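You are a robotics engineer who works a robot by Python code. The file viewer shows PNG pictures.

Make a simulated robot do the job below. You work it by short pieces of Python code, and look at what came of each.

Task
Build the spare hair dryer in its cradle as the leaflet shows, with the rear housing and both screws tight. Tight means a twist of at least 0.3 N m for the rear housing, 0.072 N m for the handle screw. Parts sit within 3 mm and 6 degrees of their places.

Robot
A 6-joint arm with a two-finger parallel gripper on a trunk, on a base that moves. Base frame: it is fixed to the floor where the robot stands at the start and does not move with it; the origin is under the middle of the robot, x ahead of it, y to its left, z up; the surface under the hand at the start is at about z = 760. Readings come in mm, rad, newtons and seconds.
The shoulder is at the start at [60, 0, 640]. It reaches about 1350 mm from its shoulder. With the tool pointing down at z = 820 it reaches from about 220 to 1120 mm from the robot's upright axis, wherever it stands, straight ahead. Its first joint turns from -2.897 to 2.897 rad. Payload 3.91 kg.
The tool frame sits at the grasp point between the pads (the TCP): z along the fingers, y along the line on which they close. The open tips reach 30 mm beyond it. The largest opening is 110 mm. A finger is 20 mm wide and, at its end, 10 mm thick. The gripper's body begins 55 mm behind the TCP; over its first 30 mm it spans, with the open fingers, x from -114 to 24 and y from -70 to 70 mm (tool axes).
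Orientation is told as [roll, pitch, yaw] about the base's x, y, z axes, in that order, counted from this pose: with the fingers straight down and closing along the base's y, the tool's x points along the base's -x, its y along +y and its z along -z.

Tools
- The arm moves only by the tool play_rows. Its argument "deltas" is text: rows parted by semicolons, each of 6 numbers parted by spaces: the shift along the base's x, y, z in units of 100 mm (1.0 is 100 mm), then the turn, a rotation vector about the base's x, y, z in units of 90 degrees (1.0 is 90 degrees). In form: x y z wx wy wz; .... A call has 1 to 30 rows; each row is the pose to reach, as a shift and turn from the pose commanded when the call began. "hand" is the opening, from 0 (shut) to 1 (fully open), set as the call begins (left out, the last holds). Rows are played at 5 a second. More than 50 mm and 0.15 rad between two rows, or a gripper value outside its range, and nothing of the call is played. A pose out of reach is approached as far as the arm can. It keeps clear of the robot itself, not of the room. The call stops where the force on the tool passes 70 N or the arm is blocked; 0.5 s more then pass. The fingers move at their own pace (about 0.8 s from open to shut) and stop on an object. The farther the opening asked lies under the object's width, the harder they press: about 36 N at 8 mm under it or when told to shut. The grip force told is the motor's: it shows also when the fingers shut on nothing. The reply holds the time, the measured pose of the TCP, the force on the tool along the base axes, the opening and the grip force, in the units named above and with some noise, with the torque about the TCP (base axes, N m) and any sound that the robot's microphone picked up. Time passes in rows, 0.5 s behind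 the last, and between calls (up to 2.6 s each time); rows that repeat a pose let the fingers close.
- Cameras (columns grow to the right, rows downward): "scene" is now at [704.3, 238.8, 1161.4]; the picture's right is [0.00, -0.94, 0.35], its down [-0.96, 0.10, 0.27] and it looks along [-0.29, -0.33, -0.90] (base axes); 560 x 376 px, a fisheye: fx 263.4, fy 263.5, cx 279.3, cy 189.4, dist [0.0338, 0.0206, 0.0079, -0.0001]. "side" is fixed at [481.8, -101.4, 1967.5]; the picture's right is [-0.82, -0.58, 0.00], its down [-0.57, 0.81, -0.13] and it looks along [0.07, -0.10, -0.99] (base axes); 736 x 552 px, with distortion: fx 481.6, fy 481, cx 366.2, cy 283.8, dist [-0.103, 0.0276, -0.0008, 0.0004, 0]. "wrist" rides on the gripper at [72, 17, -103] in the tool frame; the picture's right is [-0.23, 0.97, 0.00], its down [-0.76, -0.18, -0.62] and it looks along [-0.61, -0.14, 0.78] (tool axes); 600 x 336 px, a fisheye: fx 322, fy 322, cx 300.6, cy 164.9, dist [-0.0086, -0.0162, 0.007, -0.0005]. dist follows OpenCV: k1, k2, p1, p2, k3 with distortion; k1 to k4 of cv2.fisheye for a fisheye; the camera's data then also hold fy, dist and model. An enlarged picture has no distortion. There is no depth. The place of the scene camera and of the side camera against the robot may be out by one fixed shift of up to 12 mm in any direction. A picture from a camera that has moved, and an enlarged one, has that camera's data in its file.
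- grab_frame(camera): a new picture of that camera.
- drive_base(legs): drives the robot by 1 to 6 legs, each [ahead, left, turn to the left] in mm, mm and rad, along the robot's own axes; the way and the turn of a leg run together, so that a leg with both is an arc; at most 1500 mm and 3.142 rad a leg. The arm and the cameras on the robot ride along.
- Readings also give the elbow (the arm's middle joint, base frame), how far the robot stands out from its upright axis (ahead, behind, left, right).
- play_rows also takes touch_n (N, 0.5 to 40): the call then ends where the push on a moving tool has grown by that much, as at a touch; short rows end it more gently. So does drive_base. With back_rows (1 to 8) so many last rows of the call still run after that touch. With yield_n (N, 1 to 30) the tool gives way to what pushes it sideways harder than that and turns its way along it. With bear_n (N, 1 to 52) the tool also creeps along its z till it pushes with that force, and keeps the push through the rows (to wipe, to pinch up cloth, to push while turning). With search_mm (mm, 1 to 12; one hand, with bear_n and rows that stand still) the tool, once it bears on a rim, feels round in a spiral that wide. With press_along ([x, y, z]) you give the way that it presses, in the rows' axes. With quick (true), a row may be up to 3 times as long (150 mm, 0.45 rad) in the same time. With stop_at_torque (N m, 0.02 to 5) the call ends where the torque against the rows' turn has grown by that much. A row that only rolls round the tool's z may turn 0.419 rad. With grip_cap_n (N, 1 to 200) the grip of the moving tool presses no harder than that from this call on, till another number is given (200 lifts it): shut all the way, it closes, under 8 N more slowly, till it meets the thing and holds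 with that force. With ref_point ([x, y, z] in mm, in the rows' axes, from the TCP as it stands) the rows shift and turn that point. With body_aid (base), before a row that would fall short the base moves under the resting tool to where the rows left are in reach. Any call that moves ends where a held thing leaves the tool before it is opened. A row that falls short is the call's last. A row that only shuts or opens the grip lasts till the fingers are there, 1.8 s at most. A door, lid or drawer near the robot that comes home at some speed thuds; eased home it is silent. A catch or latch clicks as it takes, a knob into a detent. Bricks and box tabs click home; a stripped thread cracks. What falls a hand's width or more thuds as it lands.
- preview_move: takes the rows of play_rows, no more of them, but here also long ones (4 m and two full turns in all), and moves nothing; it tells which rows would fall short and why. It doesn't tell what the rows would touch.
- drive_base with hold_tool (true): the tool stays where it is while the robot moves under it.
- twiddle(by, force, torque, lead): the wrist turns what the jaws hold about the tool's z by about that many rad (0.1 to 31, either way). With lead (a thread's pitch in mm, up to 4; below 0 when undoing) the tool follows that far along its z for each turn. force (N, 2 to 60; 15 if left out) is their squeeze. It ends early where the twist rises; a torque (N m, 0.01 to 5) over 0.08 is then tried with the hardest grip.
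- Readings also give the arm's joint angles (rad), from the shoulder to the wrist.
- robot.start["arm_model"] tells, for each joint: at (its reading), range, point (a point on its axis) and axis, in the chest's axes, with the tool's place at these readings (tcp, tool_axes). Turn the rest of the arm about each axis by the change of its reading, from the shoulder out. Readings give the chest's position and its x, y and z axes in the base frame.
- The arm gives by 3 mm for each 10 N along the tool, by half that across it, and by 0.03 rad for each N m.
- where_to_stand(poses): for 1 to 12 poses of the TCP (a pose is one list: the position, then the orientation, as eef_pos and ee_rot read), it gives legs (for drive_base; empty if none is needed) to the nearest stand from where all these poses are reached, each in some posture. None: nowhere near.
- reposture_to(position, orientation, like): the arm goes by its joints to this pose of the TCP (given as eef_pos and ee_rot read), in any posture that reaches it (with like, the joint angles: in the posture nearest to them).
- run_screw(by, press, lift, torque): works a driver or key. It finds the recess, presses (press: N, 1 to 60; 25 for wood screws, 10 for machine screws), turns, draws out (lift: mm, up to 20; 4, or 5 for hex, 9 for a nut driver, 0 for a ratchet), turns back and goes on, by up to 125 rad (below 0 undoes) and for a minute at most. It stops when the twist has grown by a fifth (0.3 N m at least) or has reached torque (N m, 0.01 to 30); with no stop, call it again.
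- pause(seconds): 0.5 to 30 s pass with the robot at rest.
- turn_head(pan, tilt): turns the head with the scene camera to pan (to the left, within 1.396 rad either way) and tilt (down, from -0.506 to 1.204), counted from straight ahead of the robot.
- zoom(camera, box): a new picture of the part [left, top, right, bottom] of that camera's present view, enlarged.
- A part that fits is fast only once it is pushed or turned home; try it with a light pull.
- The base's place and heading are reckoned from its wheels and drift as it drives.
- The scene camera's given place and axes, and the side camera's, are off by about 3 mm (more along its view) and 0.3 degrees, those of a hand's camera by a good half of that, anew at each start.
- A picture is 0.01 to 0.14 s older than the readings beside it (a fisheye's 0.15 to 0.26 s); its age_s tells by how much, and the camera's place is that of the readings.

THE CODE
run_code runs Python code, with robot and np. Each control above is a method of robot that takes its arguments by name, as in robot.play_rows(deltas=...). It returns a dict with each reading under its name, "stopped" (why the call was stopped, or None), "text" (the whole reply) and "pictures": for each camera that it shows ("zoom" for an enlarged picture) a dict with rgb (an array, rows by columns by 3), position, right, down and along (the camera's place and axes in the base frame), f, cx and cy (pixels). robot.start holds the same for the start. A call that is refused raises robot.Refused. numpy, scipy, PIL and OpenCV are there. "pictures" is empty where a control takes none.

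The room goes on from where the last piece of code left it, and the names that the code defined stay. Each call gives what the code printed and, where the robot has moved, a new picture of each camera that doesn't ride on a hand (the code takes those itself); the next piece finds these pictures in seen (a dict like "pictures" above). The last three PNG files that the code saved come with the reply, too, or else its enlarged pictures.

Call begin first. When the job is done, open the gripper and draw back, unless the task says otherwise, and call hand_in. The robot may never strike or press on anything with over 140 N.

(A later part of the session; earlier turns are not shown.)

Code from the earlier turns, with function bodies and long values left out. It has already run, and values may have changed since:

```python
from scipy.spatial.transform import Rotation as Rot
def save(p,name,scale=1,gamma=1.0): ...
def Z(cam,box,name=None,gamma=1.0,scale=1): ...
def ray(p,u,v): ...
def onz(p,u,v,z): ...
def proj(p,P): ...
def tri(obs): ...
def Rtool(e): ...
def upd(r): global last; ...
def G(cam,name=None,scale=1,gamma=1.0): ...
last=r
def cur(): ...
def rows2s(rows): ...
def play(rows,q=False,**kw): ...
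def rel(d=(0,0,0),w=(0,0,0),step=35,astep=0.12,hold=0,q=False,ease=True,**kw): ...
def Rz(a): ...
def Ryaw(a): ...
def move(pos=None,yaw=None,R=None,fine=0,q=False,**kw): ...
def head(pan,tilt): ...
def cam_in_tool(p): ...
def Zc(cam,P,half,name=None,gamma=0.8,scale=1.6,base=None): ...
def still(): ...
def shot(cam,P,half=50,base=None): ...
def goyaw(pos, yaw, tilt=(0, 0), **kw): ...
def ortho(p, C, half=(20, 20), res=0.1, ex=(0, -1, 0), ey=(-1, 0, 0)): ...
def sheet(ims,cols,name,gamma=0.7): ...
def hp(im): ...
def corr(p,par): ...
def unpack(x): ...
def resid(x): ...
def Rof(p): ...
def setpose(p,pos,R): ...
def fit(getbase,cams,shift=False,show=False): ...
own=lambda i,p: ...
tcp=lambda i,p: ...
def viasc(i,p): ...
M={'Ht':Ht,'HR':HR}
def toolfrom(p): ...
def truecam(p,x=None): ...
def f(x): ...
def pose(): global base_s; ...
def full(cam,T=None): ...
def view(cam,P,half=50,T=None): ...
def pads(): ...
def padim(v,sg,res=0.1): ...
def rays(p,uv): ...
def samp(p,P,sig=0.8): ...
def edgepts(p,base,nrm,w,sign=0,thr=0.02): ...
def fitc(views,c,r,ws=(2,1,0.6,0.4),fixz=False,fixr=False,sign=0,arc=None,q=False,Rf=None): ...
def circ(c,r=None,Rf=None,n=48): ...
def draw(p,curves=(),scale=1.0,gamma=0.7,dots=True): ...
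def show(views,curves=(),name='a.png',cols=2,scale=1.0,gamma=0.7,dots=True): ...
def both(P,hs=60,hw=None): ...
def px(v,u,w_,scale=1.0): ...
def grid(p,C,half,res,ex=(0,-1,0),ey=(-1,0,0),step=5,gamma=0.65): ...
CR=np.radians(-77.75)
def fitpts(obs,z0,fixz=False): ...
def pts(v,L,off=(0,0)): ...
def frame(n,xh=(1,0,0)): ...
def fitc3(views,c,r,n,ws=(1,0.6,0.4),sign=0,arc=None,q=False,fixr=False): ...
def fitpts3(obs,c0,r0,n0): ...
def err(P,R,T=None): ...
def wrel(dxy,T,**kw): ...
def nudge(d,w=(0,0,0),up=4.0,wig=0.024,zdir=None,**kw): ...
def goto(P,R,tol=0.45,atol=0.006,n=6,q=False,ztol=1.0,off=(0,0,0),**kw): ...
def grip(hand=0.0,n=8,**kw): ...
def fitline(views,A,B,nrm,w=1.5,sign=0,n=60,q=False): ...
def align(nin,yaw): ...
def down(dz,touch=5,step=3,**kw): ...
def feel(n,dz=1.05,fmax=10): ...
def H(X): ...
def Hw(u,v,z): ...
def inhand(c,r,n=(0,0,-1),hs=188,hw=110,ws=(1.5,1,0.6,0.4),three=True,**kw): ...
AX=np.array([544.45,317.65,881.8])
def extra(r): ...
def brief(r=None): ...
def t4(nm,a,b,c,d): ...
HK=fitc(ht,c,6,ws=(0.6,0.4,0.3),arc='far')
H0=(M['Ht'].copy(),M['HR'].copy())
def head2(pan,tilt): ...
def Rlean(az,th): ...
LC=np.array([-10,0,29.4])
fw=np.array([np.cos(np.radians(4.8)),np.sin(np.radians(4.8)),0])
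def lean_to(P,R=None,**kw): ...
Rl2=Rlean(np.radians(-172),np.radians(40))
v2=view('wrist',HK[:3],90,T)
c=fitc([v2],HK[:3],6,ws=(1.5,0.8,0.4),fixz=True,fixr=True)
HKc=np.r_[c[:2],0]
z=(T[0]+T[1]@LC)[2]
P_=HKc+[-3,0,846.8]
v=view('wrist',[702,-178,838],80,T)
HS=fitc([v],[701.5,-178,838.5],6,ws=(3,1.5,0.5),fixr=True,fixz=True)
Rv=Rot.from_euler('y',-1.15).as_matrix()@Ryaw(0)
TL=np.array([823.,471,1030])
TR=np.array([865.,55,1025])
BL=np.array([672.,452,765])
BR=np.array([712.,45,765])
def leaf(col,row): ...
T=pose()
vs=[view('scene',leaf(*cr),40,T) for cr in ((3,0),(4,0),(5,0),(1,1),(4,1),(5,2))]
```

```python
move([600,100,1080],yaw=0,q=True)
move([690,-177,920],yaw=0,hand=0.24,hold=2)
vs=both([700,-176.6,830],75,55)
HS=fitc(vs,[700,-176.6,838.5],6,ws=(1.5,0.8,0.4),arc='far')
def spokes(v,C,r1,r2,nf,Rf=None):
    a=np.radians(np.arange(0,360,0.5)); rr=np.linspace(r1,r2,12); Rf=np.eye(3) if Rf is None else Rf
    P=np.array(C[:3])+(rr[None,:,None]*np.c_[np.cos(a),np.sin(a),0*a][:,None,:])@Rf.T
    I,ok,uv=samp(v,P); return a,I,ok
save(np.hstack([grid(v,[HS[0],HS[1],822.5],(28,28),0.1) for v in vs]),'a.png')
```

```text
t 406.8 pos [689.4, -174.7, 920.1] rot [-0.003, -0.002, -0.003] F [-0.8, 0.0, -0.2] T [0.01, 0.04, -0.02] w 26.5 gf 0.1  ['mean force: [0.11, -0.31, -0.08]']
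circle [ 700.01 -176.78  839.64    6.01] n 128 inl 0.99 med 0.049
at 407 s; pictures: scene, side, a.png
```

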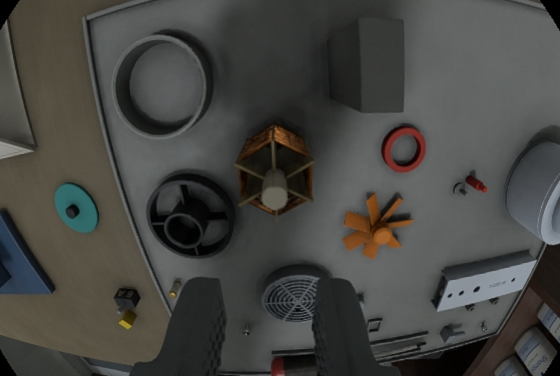

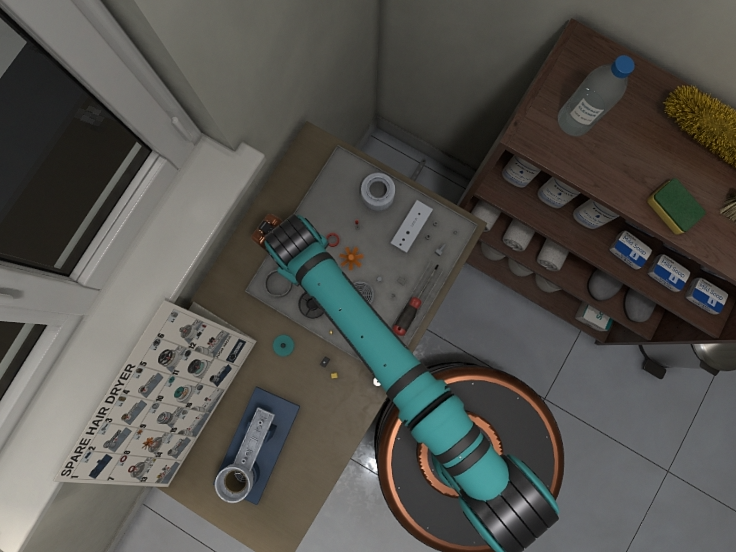

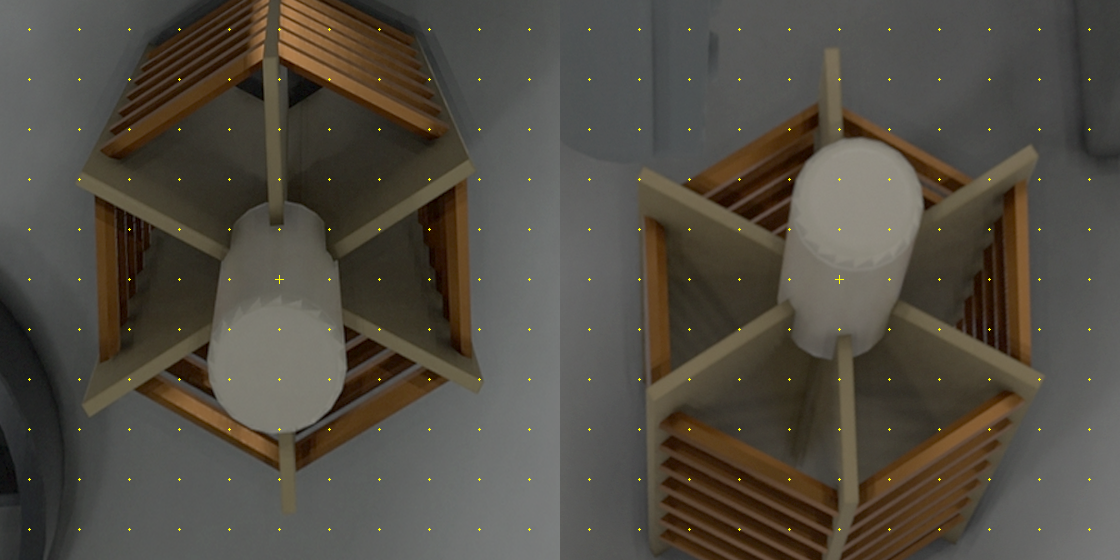

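```python
TIP=29.4
def tipz():
    T=pose(); return (T[0]+T[1][:,2]*TIP)
def pick(C,ztip,yaw,cap=15,hover=8,touch=2.5,lift=12,tol=0.4):
    goto([C[0],C[1],ztip+hover],yaw,off=[0,0,TIP],tol=tol)
    z=tipz()[2]; r=down(z-ztip,touch,step=1.5,hold=2,q=True)
    t=tipz(); print('tips',t,'off',(t[:2]-np.array(C[:2])).round(2))
    if r['stopped']: raise RuntimeError('touch on the way down')
    grip(0.0,8,grip_cap_n=cap); print('tips at grip',tipz())
    if lift: rel([0,0,lift],step=4,hold=2)
move([HS[0],HS[1],885],yaw=0.039,q=True,step=15)
pick(HS,826,0.039,cap=20,hover=18)
move([None,None,990],step=20,q=True)
move([580,60,990],step=25,q=True)
YH=CR+np.pi/3
move([AX[0]-25,AX[1]+8,985],yaw=YH,step=25,hold=2)
T=pose(); vs=[view('scene',T[0]+T[1]@[0,0,55],110,T),view('wrist',T[0]+T[1]@[0,0,50],80,T)]
vv=both(AX,110,80)
def toolpts(T,L): return [T[0]+T[1]@np.array(x,float) for x in L]
fins=np.array(toolpts(T,[(22.4*np.cos(a),22.4*np.sin(a),z) for a in np.arange(6)*np.pi/3 for z in (31.9,89.3)]))
show(vs+vv,[fins,circ(AX,35.9)])
```

```text
goto 1 err [0.29 0.22 0.41] [ 0.2  3.4 -2. ] F [-0.4, 0.0, 0.4]
tips [ 700.2  -177.17  826.41] off [ 0.19 -0.4 ]
t 414.5 pos [701.1, -178.6, 854.6] rot [0.004, 0.001, 0.041] F [-0.1, 0.6, -0.8] T [0.0, 0.0, 0.01] w 11.0 gf 18.4  ['mean force: [0.06, 0.0, 0.07]']
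tips at grip [ 700.3  -177.25  826.04]
t 416.0 pos [700.0, -175.8, 868.4] rot [0.004, 0.001, 0.041] F [-0.5, 0.2, -0.5] T [0.0, -0.02, 0.01] w 11.0 gf 18.1  ['mean force: [-0.23, 0.28, -0.53]']
t 425.1 pos [517.7, 326.0, 984.4] rot [-0.006, 0.0, -0.307] F [0.2, -0.4, -0.8] T [-0.03, -0.01, 0.01] w 11.0 gf 18.5  ['mean force: [-0.1, 0.3, -0.11]']
at 425 s; pictures: scene, side, a.png
```

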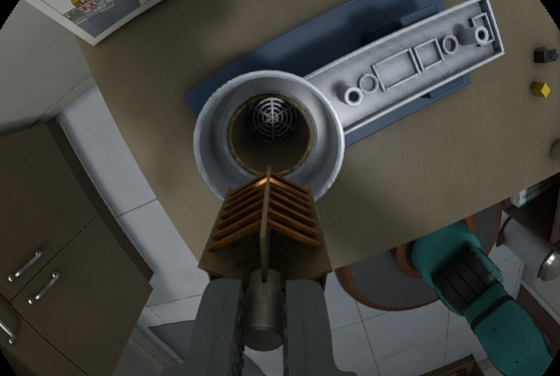

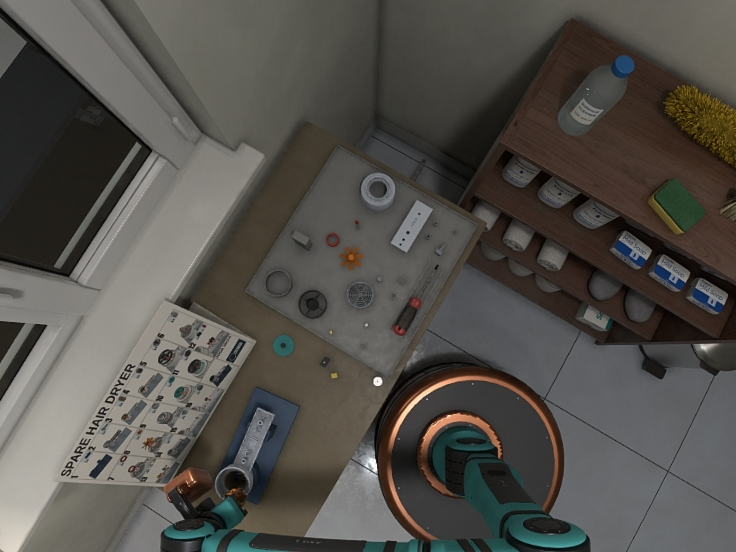

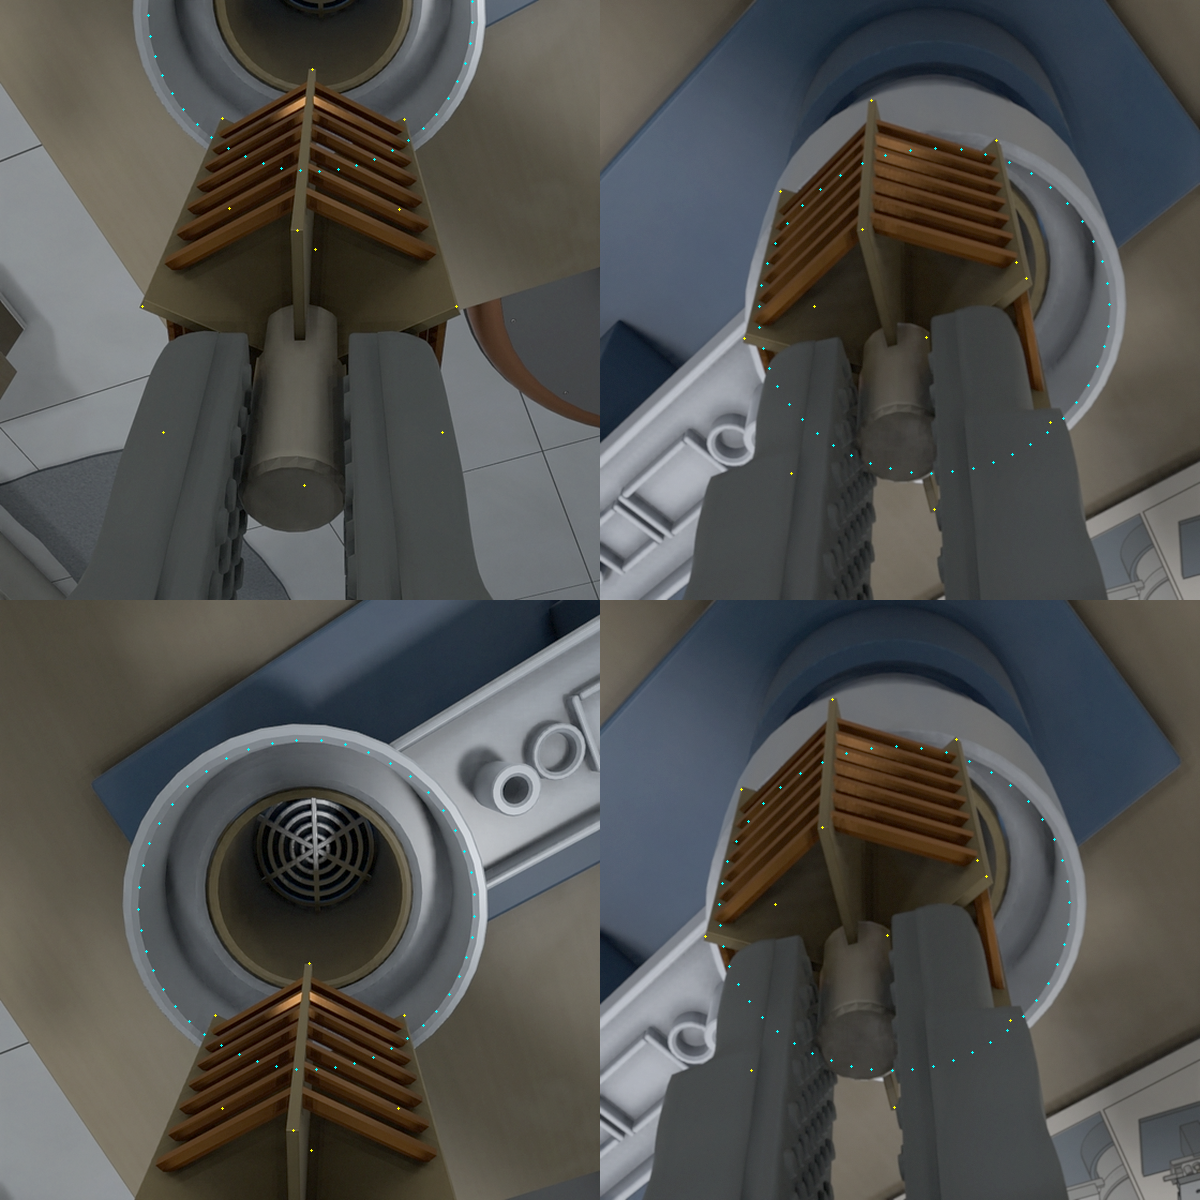

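```python
c=fitc(vv[:1],[AX[0],AX[1],855.3],23.45,ws=(1,0.6,0.3),fixz=True,fixr=True)
offb=np.array([0.2,0,89.3])
goto([c[0],c[1],890],YH,off=offb,n=0,q=True); move(np.r_[c[:2],985],q=True)
goto([c[0],c[1],862],YH,off=offb,step=10)
r=down(60,4)
if not r['stopped']: r=down(32,4,step=1.5)
T=pose();print('bottom',T[0]+T[1]@offb)
```

```text
circle [544.49 317.77 855.3   23.45] n 119 inl 0.93 med 0.046
  goto 4 err [-0.24  0.19 -0.1 ] [ 0.9 -3.2 -2.4] F [0.3, 0.5, 0.2]
t 435.4 pos [544.2, 317.5, 891.3] rot [-0.002, 0.004, -0.307] F [-1.2, 0.7, -0.4] T [-0.01, 0.04, 0.02] w 11.0 gf 17.9  []
t 439.5 pos [544.4, 317.9, 868.6] rot [-0.002, 0.004, -0.307] F [-0.5, 0.1, 1.2] T [0.06, 0.03, 0.02] w 11.0 gf 18.2 STOP stopped in row 18: the force on the tool changed by as much as was ask []
bottom [544.57 318.01 778.83]
at 440 s; pictures: scene, side
```

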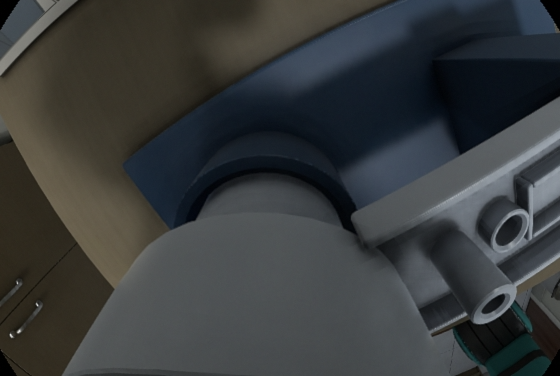

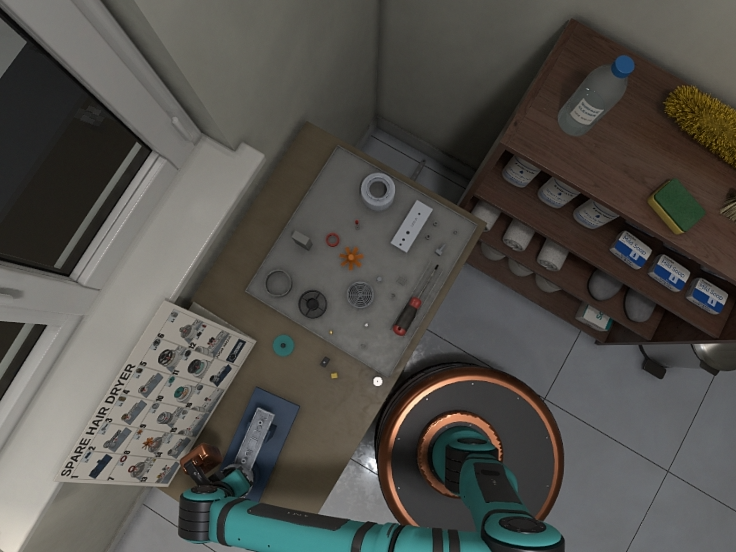

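```python
rel([0,0,0.5],q=True)
grip(0.16,5)
rel([0,0,75],step=12,hold=2,q=True)
vv=both([AX[0],AX[1],850],90,65); c=fitc(vv,[AX[0],AX[1],852.3],6,ws=(1.5,0.6,0.3),arc='far')
move([None,None,990],q=True)
move([600,0,960],q=True,hand=0.42)
move([640,-95,880],yaw=0,hold=2)
mm=both([665,-95,780],100,75)
show(vv+mm,[circ(c)])
```

```text
t 441.3 pos [545.6, 318.1, 868.5] rot [-0.002, 0.004, -0.307] F [-0.4, 0.3, 0.4] T [-0.03, 0.0, 0.0] w 17.9 gf 0.1  ['mean force: [0.08, 0.09, -0.05]']
circle [544.4  318.   852.61   5.98] n 128 inl 0.97 med 0.037
t 449.7 pos [638.6, -93.9, 883.7] rot [0.001, 0.001, -0.003] F [0.0, -0.4, -0.6] T [0.02, 0.0, 0.01] w 46.0 gf 0.0  ['mean force: [-0.11, -0.26, 0.16]']
at 450 s; pictures: scene, side, a.png
```

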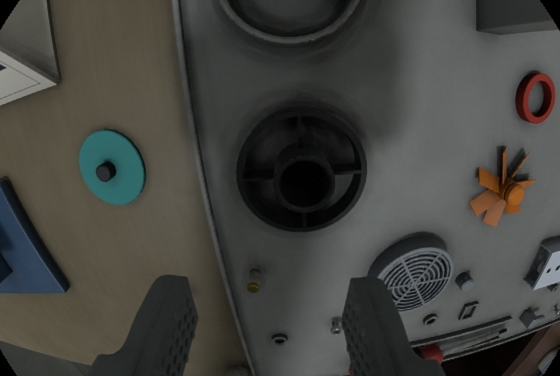

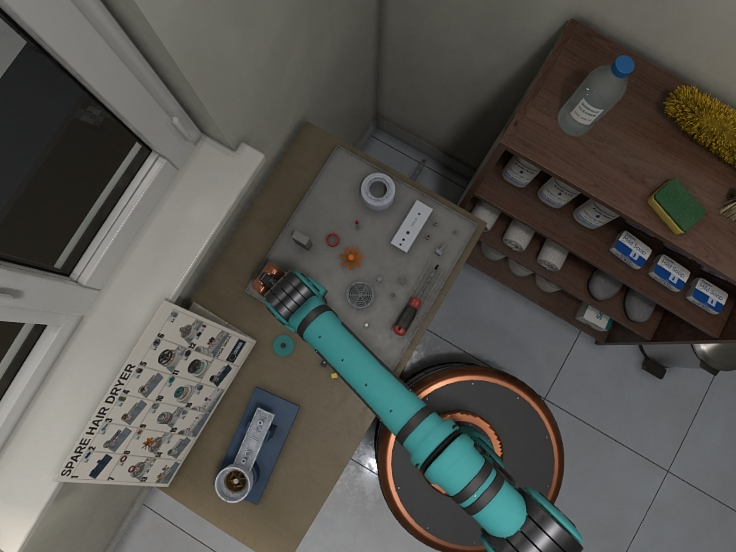

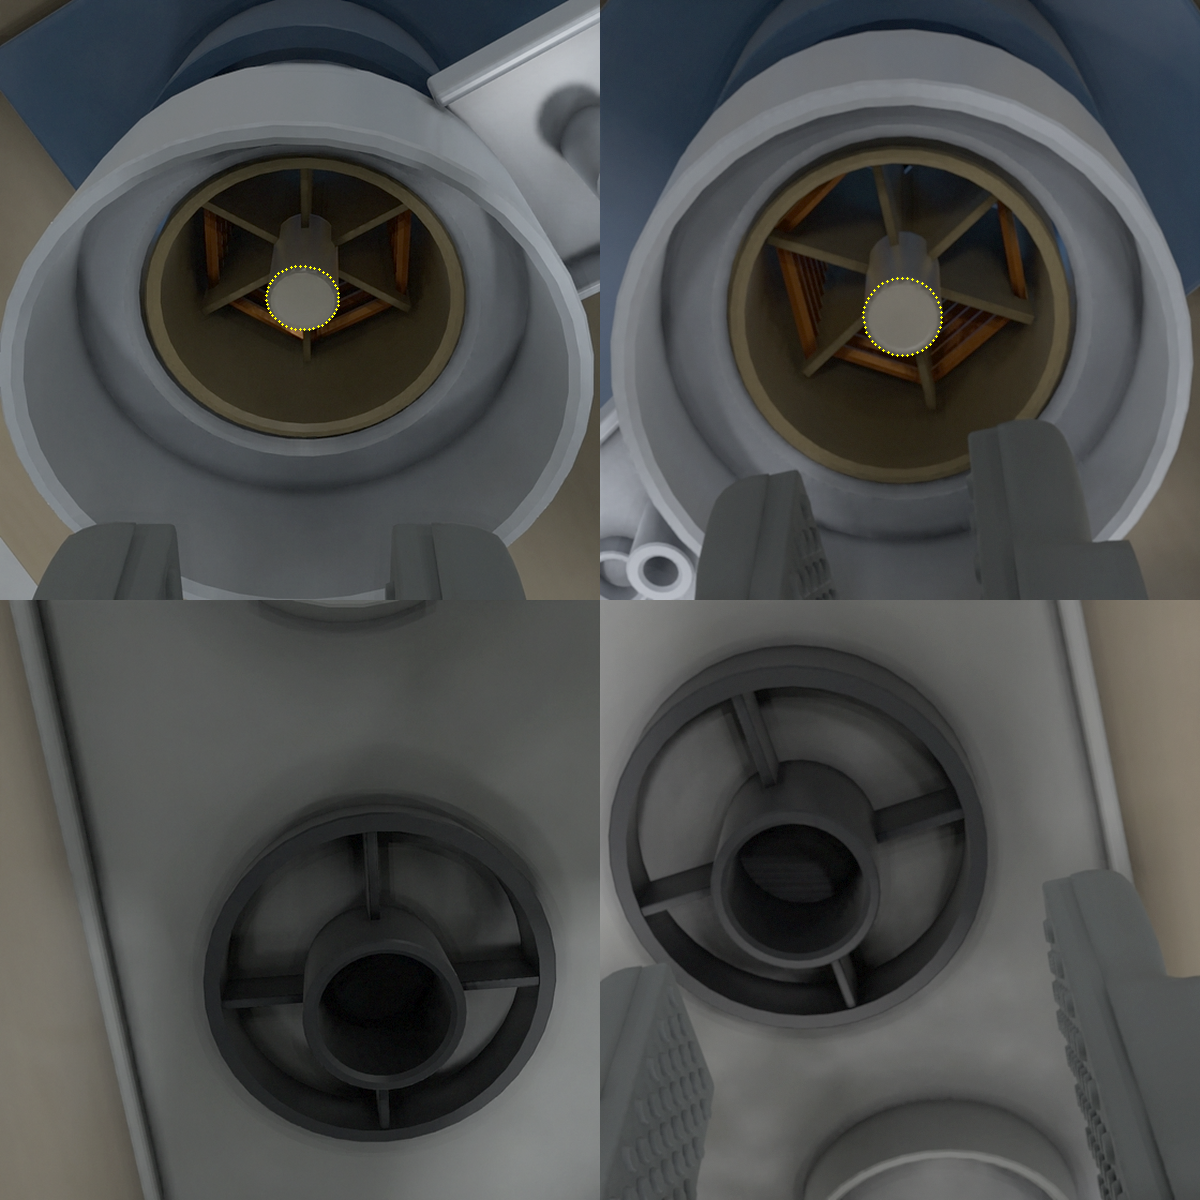

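```python
c=fitpts(pts(mm[0],[(303,1015),(466,1012),(385,1090),(330,1068),(440,1068)],(0,600))+pts(mm[1],[(712,893),(880,893),(797,968),(740,945),(855,945)],(600,600)),790)
MH=fitc(mm,c[:3],c[3],ws=(0.6,0.4,0.3),arc='far')
c=fitpts(pts(mm[0],[(204,985),(556,975),(382,1142),(255,1098),(510,1092)],(0,600))+pts(mm[1],[(610,850),(988,845),(810,1028),(935,975)],(600,600)),776)
MO=fitc(mm,c[:3],c[3],ws=(0.6,0.4,0.3),arc='far')
MI=fitc(mm,MH[:3]-[0,0,1],12.4,ws=(0.6,0.4,0.3),arc='near')
show(mm,[circ(MH),circ(MO),circ(MI)],gamma=0.5)
save(np.hstack([grid(v,MO[:3],(38,38),0.125,gamma=0.45) for v in mm]),'b.png')
```

```text
pts [ 649.84 -110.1   791.37   14.98] 0.43
circle [ 649.88 -109.99  791.63   14.97] n 127 inl 0.74 med 0.081
pts [ 649.62 -110.14  780.04   35.01] 0.89
circle [ 649.78 -109.98  778.94   35.32] n 126 inl 0.76 med 0.053
circle [ 649.96 -109.98  790.23   12.15] n 126 inl 0.73 med 0.08
at 450 s; pictures: a.png, b.png
```

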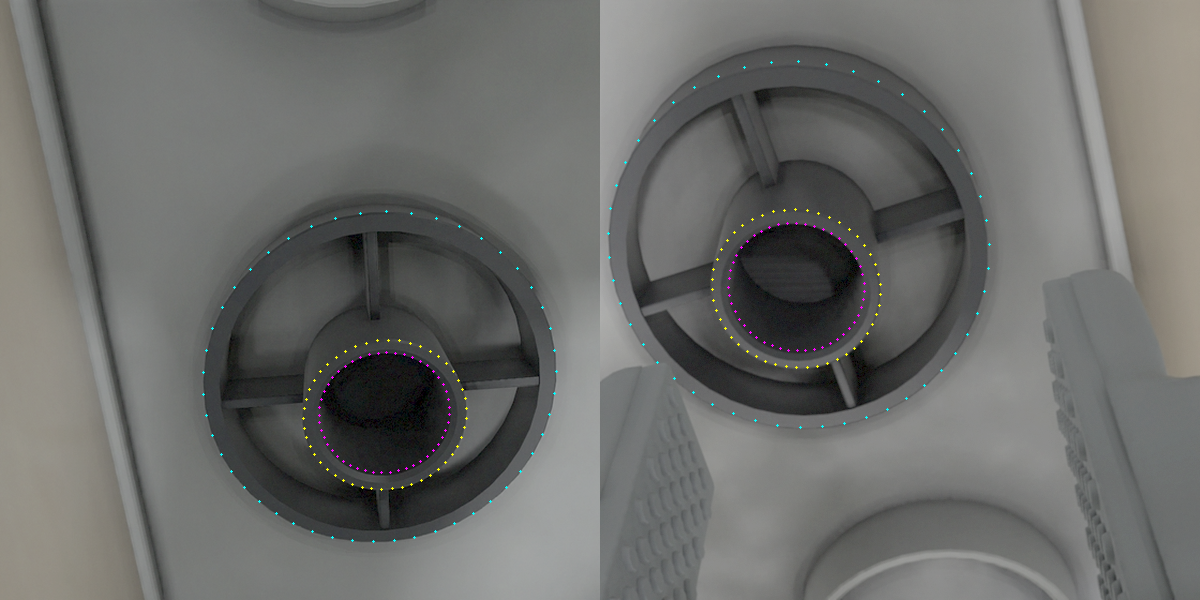

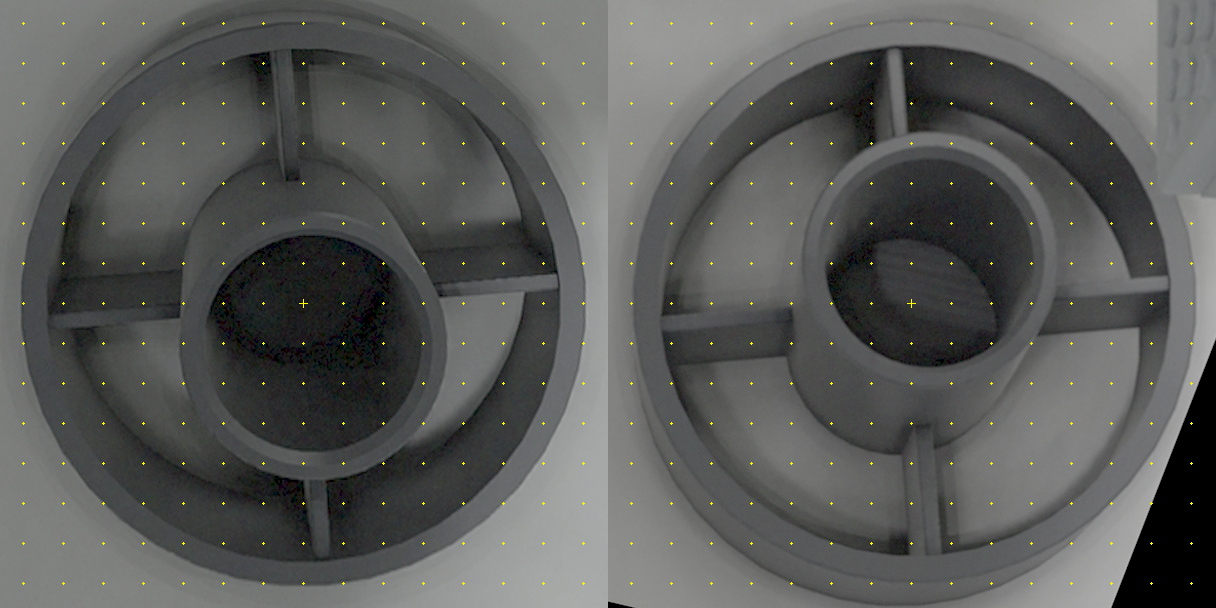

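```python
MC=np.array([649.85,-110.0])
move([MC[0],MC[1],840],yaw=0.078,q=True,step=15)
pick(MC,781.5,0.078,cap=25,hover=14)
move([None,None,960],step=20,q=True)
move([570,100,960],step=25,q=True)
YM=CR+np.pi/2
move([AX[0]-35,AX[1]-8,975],yaw=YM,step=25,hold=2)
vv=both(AX,110,80); rimB=fitc(vv[:1],AX,35.9,ws=(1.2,0.6,0.3),fixr=True)
h_,n_,vs,x_,Rf_=inhand([0,0,32],35.1,hs=150,hw=100,ws=(1,0.6,0.3))
show(vv+vs,[circ(rimB),circ(x_,None,Rf_)],gamma=0.55)
```

```text
goto 6 err [ 0.19  0.12 -0.53] [ 1.7 -0.1 -0.2] F [-0.3, 0.1, -0.2]
tips [ 650.37 -110.03  781.11] off [ 0.52 -0.03]
t 462.7 pos [650.9, -110.9, 809.9] rot [0.001, 0.001, 0.079] F [-0.6, -0.2, -0.2] T [-0.02, -0.03, -0.01] w 29.3 gf 23.2  ['mean force: [-0.08, -0.11, 0.22]']
tips at grip [ 650.54 -110.17  781.16]
t 464.2 pos [649.8, -109.5, 821.2] rot [0.001, 0.001, 0.079] F [0.4, 0.6, -0.2] T [-0.01, 0.0, 0.01] w 29.3 gf 24.3  ['mean force: [-0.18, -0.14, -0.66]']
t 472.8 pos [510.0, 308.4, 977.2] rot [0.004, -0.004, 0.21] F [0.2, 0.0, -0.8] T [0.01, 0.01, 0.0] w 29.3 gf 24.0  ['mean force: [-0.16, -0.1, -0.17]']
circle [544.68 316.77 881.79  35.9 ] n 118 inl 0.97 med 0.04
circle3 [510.33 309.39 945.5 ] 35.11 n [-0.0192, -0.0057, 0.9998] tilt deg 1.15 229 inl 0.76
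in hand [ 0.1   0.02 31.25] [  18.9    1.7 -999.8]
at 473 s; pictures: scene, side, a.png
```

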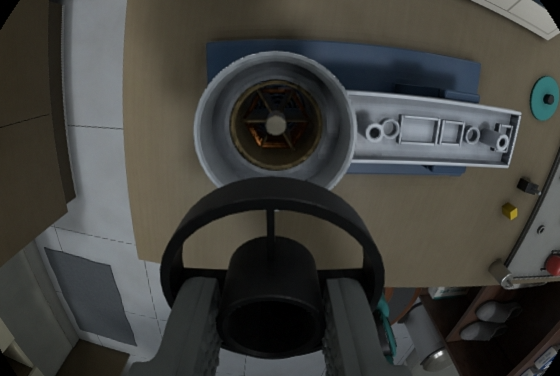

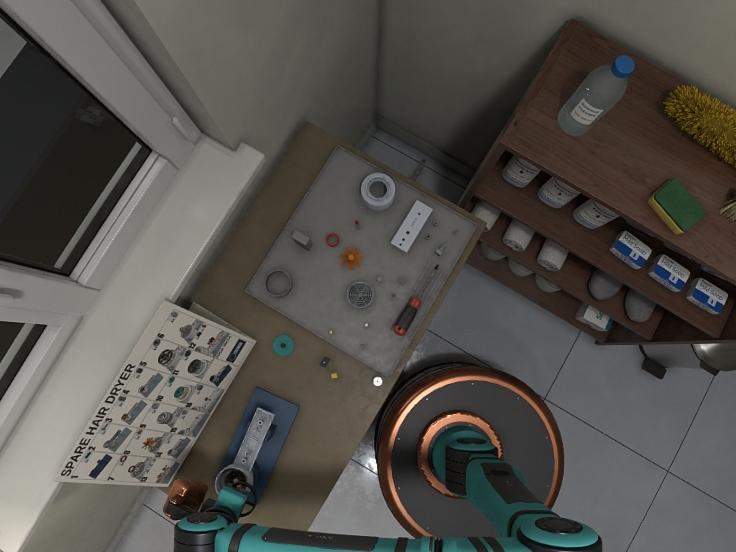

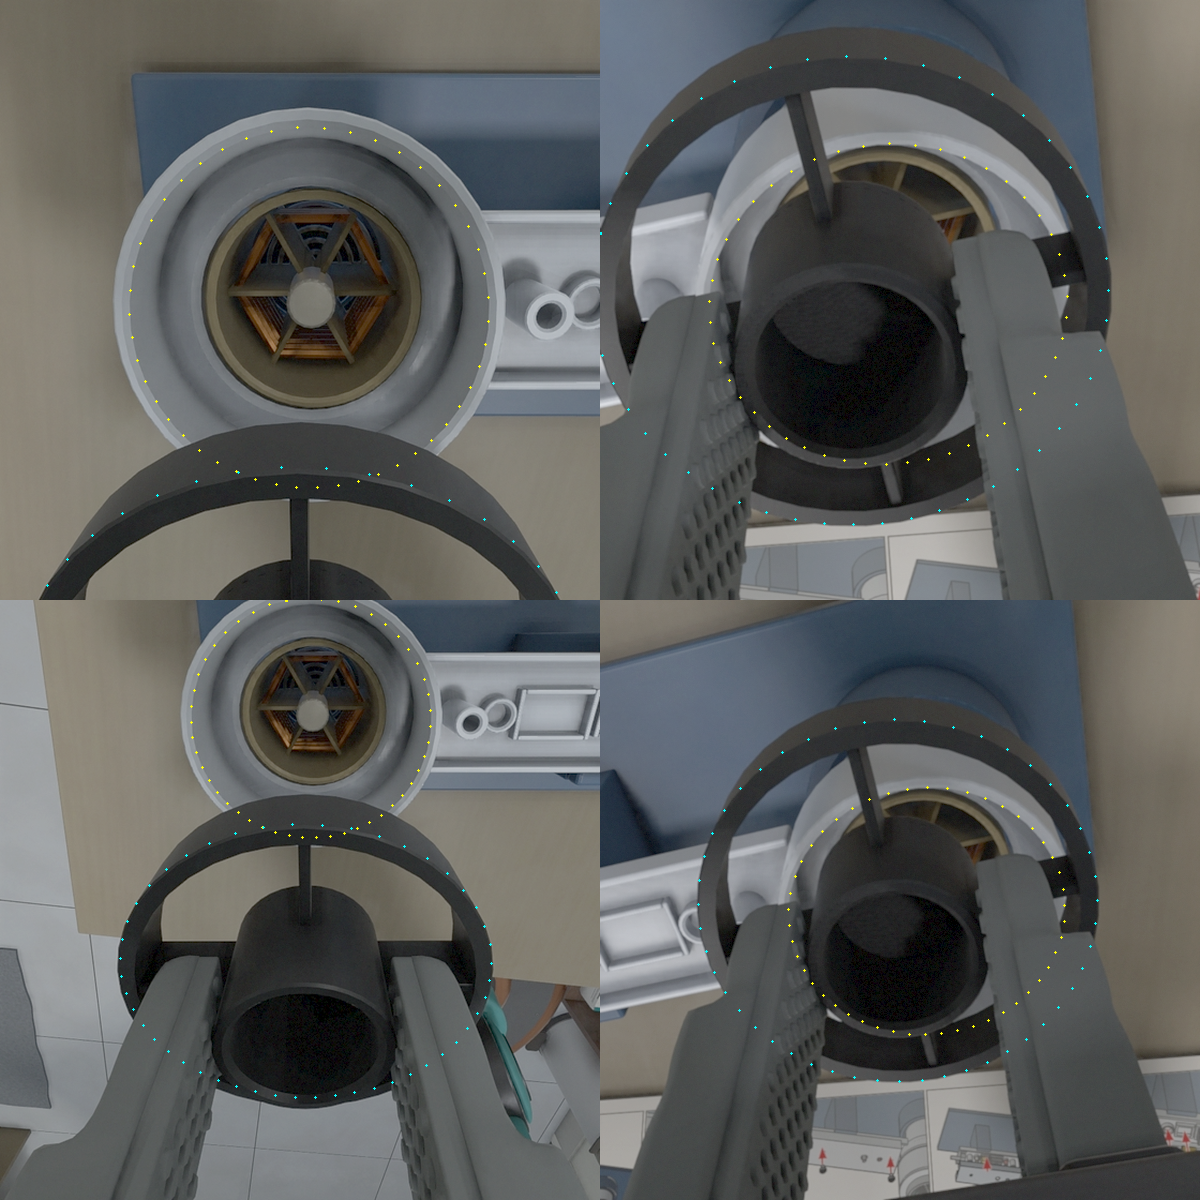

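```python
for i in range(3):
    print(pose()[0],last['time_s'])
    v=view('scene',AX,110); fitc([v],AX,35.9,ws=(1.2,0.6,0.3),fixr=True)
    still()
h2_,n2_,vs,x_,Rf_=inhand([0.5,0,31.5],31.8,hs=150,hw=100,ws=(1,0.6,0.3),three=False,arc='near')
show(vs,[circ(x_,None,Rf_)],gamma=0.55)
```

```text
[510.42 309.28 976.75] 472.8
circle [544.67 316.78 881.76  35.9 ] n 120 inl 0.98 med 0.044
[510.43 309.46 976.74] 473.3
circle [545.07 317.46 883.57  35.9 ] n 114 inl 0.79 med 0.067
[510.43 309.36 976.74] 473.8
circle [544.29 318.08 881.14  35.9 ] n 119 inl 0.98 med 0.042
circle [510.18 309.5  946.55  31.94] n 128 inl 0.93 med 0.044
in hand [ 0.25  0.1  30.19] [    0.     0. -1000.]
at 474 s; pictures: scene, side, a.png
```

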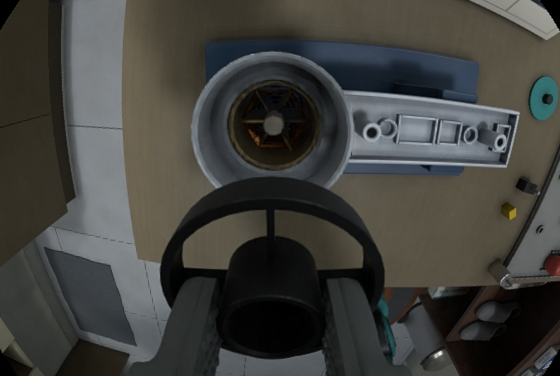

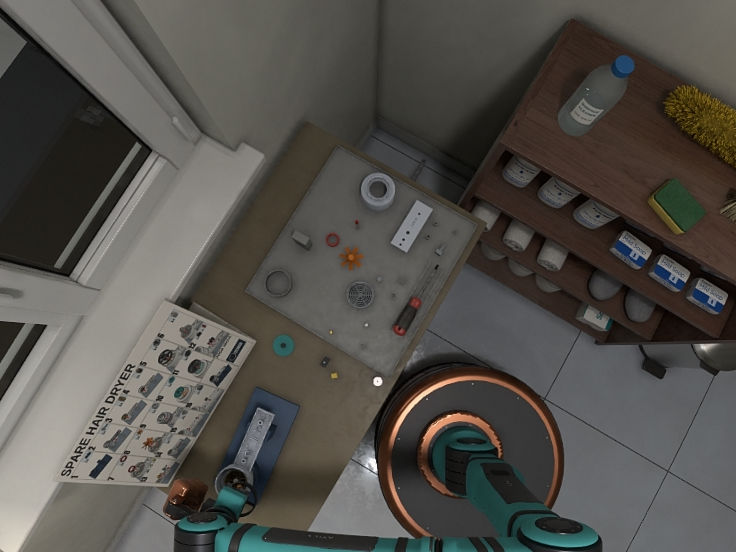

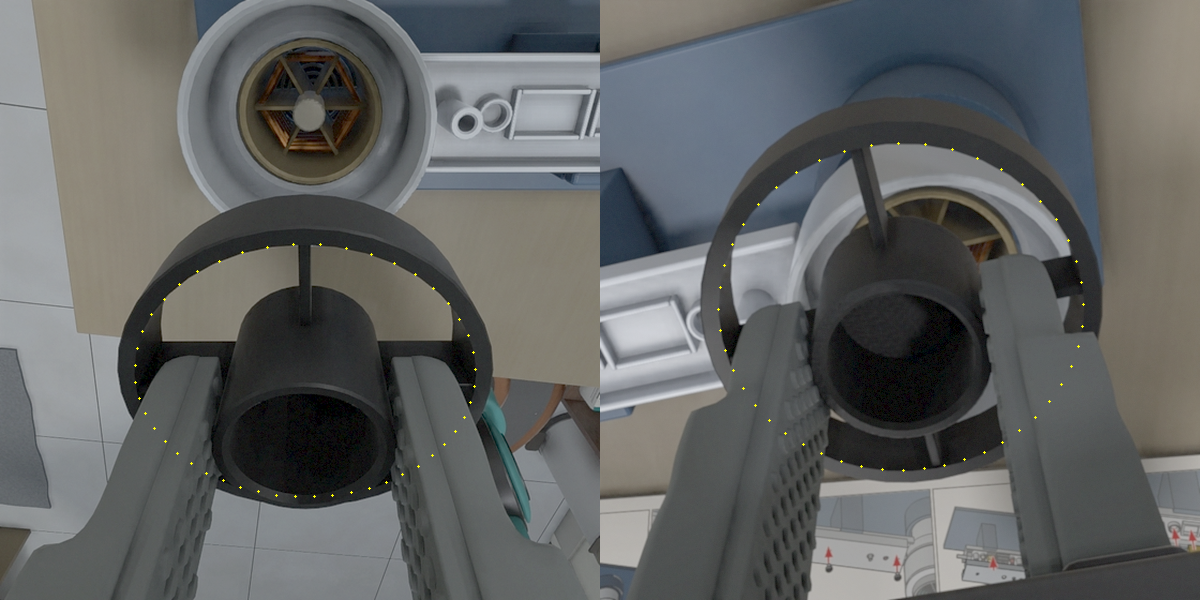

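```python
def still(s=0.7): return upd(robot.pause(seconds=s))
def both(P,hs=60,hw=None):
    still(); T=pose(); return [view('scene',P,hs,T),view('wrist',P,hw or hs,T)]
AX=np.array([544.4,318.0,881.8])
offb=np.array([0.3,0.05,44.4])
move([AX[0],AX[1],950],q=True,step=15)
goto([AX[0],AX[1],887],YM,off=offb,tol=0.35)
r=down(36,5,step=1.5)
T=pose();print('bottom',T[0]+T[1]@offb)
```

```text
goto 6 err [-0.17  0.67 -0.01] [-3.3 -2.2  1. ] F [-0.6, -0.1, -0.6]
t 487.1 pos [544.4, 317.9, 901.2] rot [0.003, 0.002, 0.214] F [1.0, 1.4, 0.3] T [-0.01, -0.05, -0.01] w 29.3 gf 23.8 STOP stopped in row 24: the force on the tool changed by as much as was ask []
bottom [544.43 317.37 856.97]
at 487 s; pictures: scene, side
```

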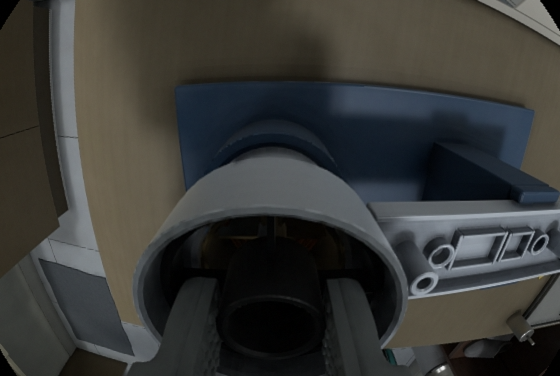

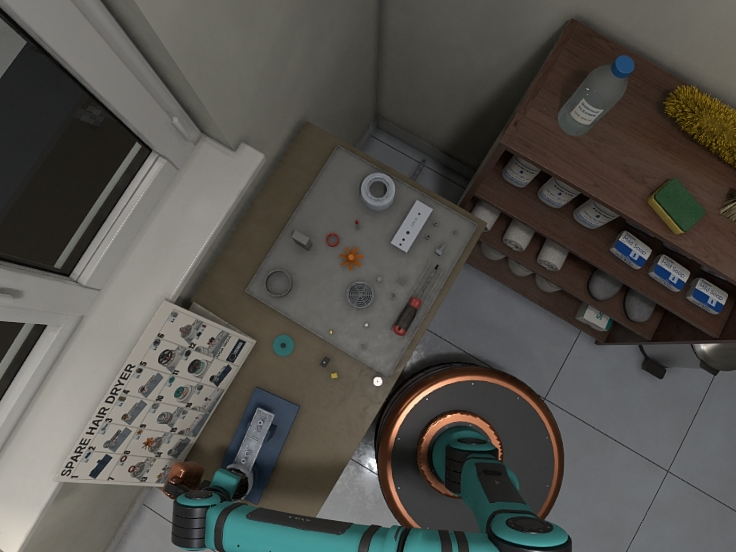

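```python
def press(N,n=10,**kw):
    z0=tipz(); r=play([np.zeros(6)]*n,bear_n=N,**kw); z1=tipz(); print('  sank',(z0-z1).round(2)); return r
press(12)
def unload(fz=1.0):
    for i in range(8):
        r=still(0.5); f=r.get('mean force',r['wrist_force'])[2]
        if f<fz: break
        rel([0,0,max(1.05,f*0.3*0.8)],q=True,hold=1)
    print('unloaded',f,tipz())
unload()
grip(0.335,5)
rel([0,0,60],step=12,hold=2,q=True)
vv=both([AX[0],AX[1],880],110,75); hub=fitc(vv,[AX[0],AX[1],882.5],15,ws=(1.5,0.6,0.3),arc='far')
move([None,None,980],q=True)
move([440,0,950],q=True,hand=0.38)
move([400,-48,885],yaw=0,hold=2)
mo=both([410,-48,790],75,55)
show(vv+mo,[circ(hub)],gamma=0.6)
```

```text
t 489.3 pos [544.4, 318.0, 901.0] rot [0.003, 0.0, 0.214] F [-0.2, -1.1, 11.4] T [-0.03, 0.01, 0.06] w 29.3 gf 23.4  ['mean force: [-0.09, 0.01, 10.73]']
  sank [-0.02 -0.14  0.23]
unloaded 0.59 [545.06 317.39 871.75]
t 494.3 pos [544.7, 318.3, 901.2] rot [0.003, 0.002, 0.214] F [0.4, -0.1, 0.4] T [0.03, -0.02, 0.0] w 36.4 gf 0.0  ['mean force: [0.02, -0.39, 0.39]']
circle [544.82 317.52 883.16  15.1 ] n 125 inl 0.89 med 0.056
t 502.9 pos [398.6, -47.0, 887.4] rot [0.002, -0.001, -0.001] F [-0.4, 0.1, -0.2] T [0.02, 0.02, 0.03] w 41.3 gf 0.2  ['mean force: [-0.08, 0.16, -0.06]']
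at 504 s; pictures: scene, side, a.png
```

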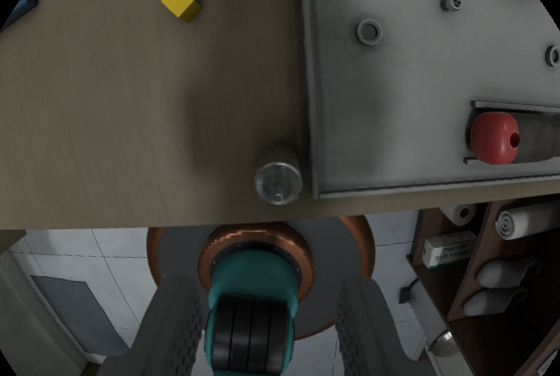

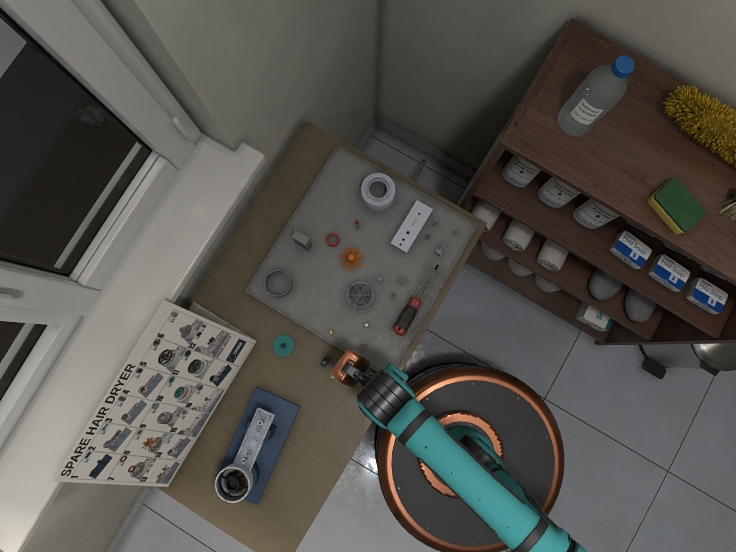

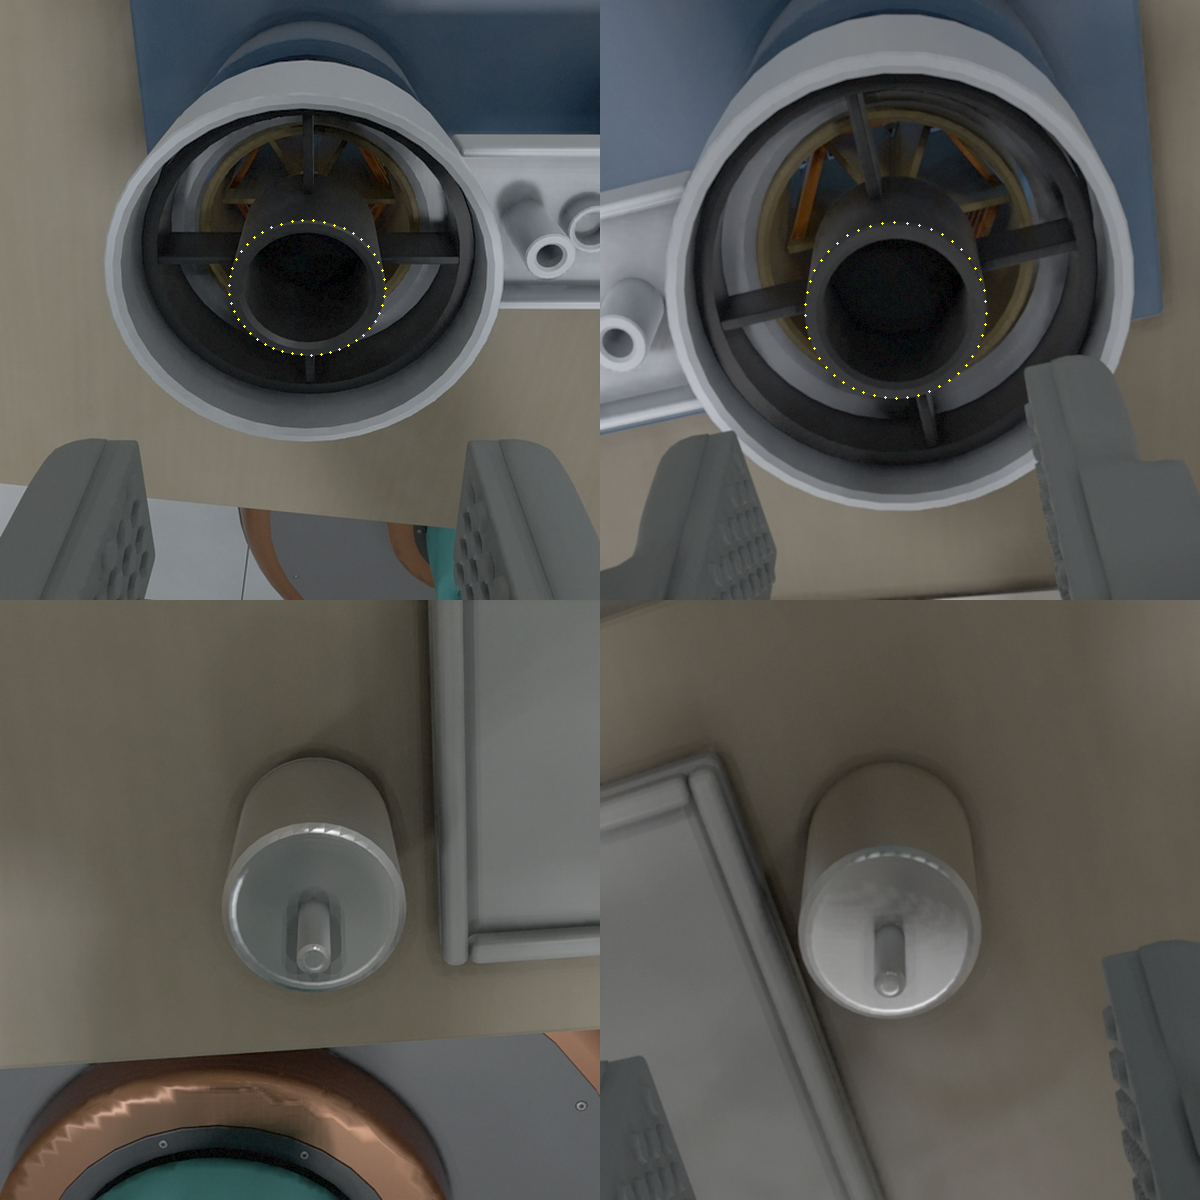

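```python
c=fitpts(pts(mo[0],[(222,905),(406,905),(314,992),(250,968),(378,968)],(0,600))+pts(mo[1],[(799,935),(981,935),(890,1020),(828,995),(953,995)],(600,600)),795)
MT=fitc(mo,c[:3],c[3],ws=(0.6,0.4,0.3),arc='far')
sh,e=tri([px(mo[0],314,359),px(mo[1],289,385)]);print('shaft top',sh,e)
SH=fitc(mo,sh,2,ws=(0.5,0.3),arc='far')
hubi=fitc(vv,hub[:3]-[0,0,1.2],12.2,ws=(0.6,0.4,0.3),arc='near')
show(mo,[circ(MT),circ(SH),circ([MT[0],MT[1],760.4,MT[3]])])
```

```text
pts [410.36 -49.48 793.63  11.91] 0.12
circle [410.26 -49.51 793.28  12.01] n 125 inl 0.96 med 0.05
shaft top [410.4  -49.58 808.14] [0.05, 0.05]
circle [410.32 -49.53 807.6    2.01] n 126 inl 0.82 med 0.051
circle [544.79 317.54 881.93  12.2 ] n 127 inl 0.88 med 0.047
at 504 s; pictures: a.png
```

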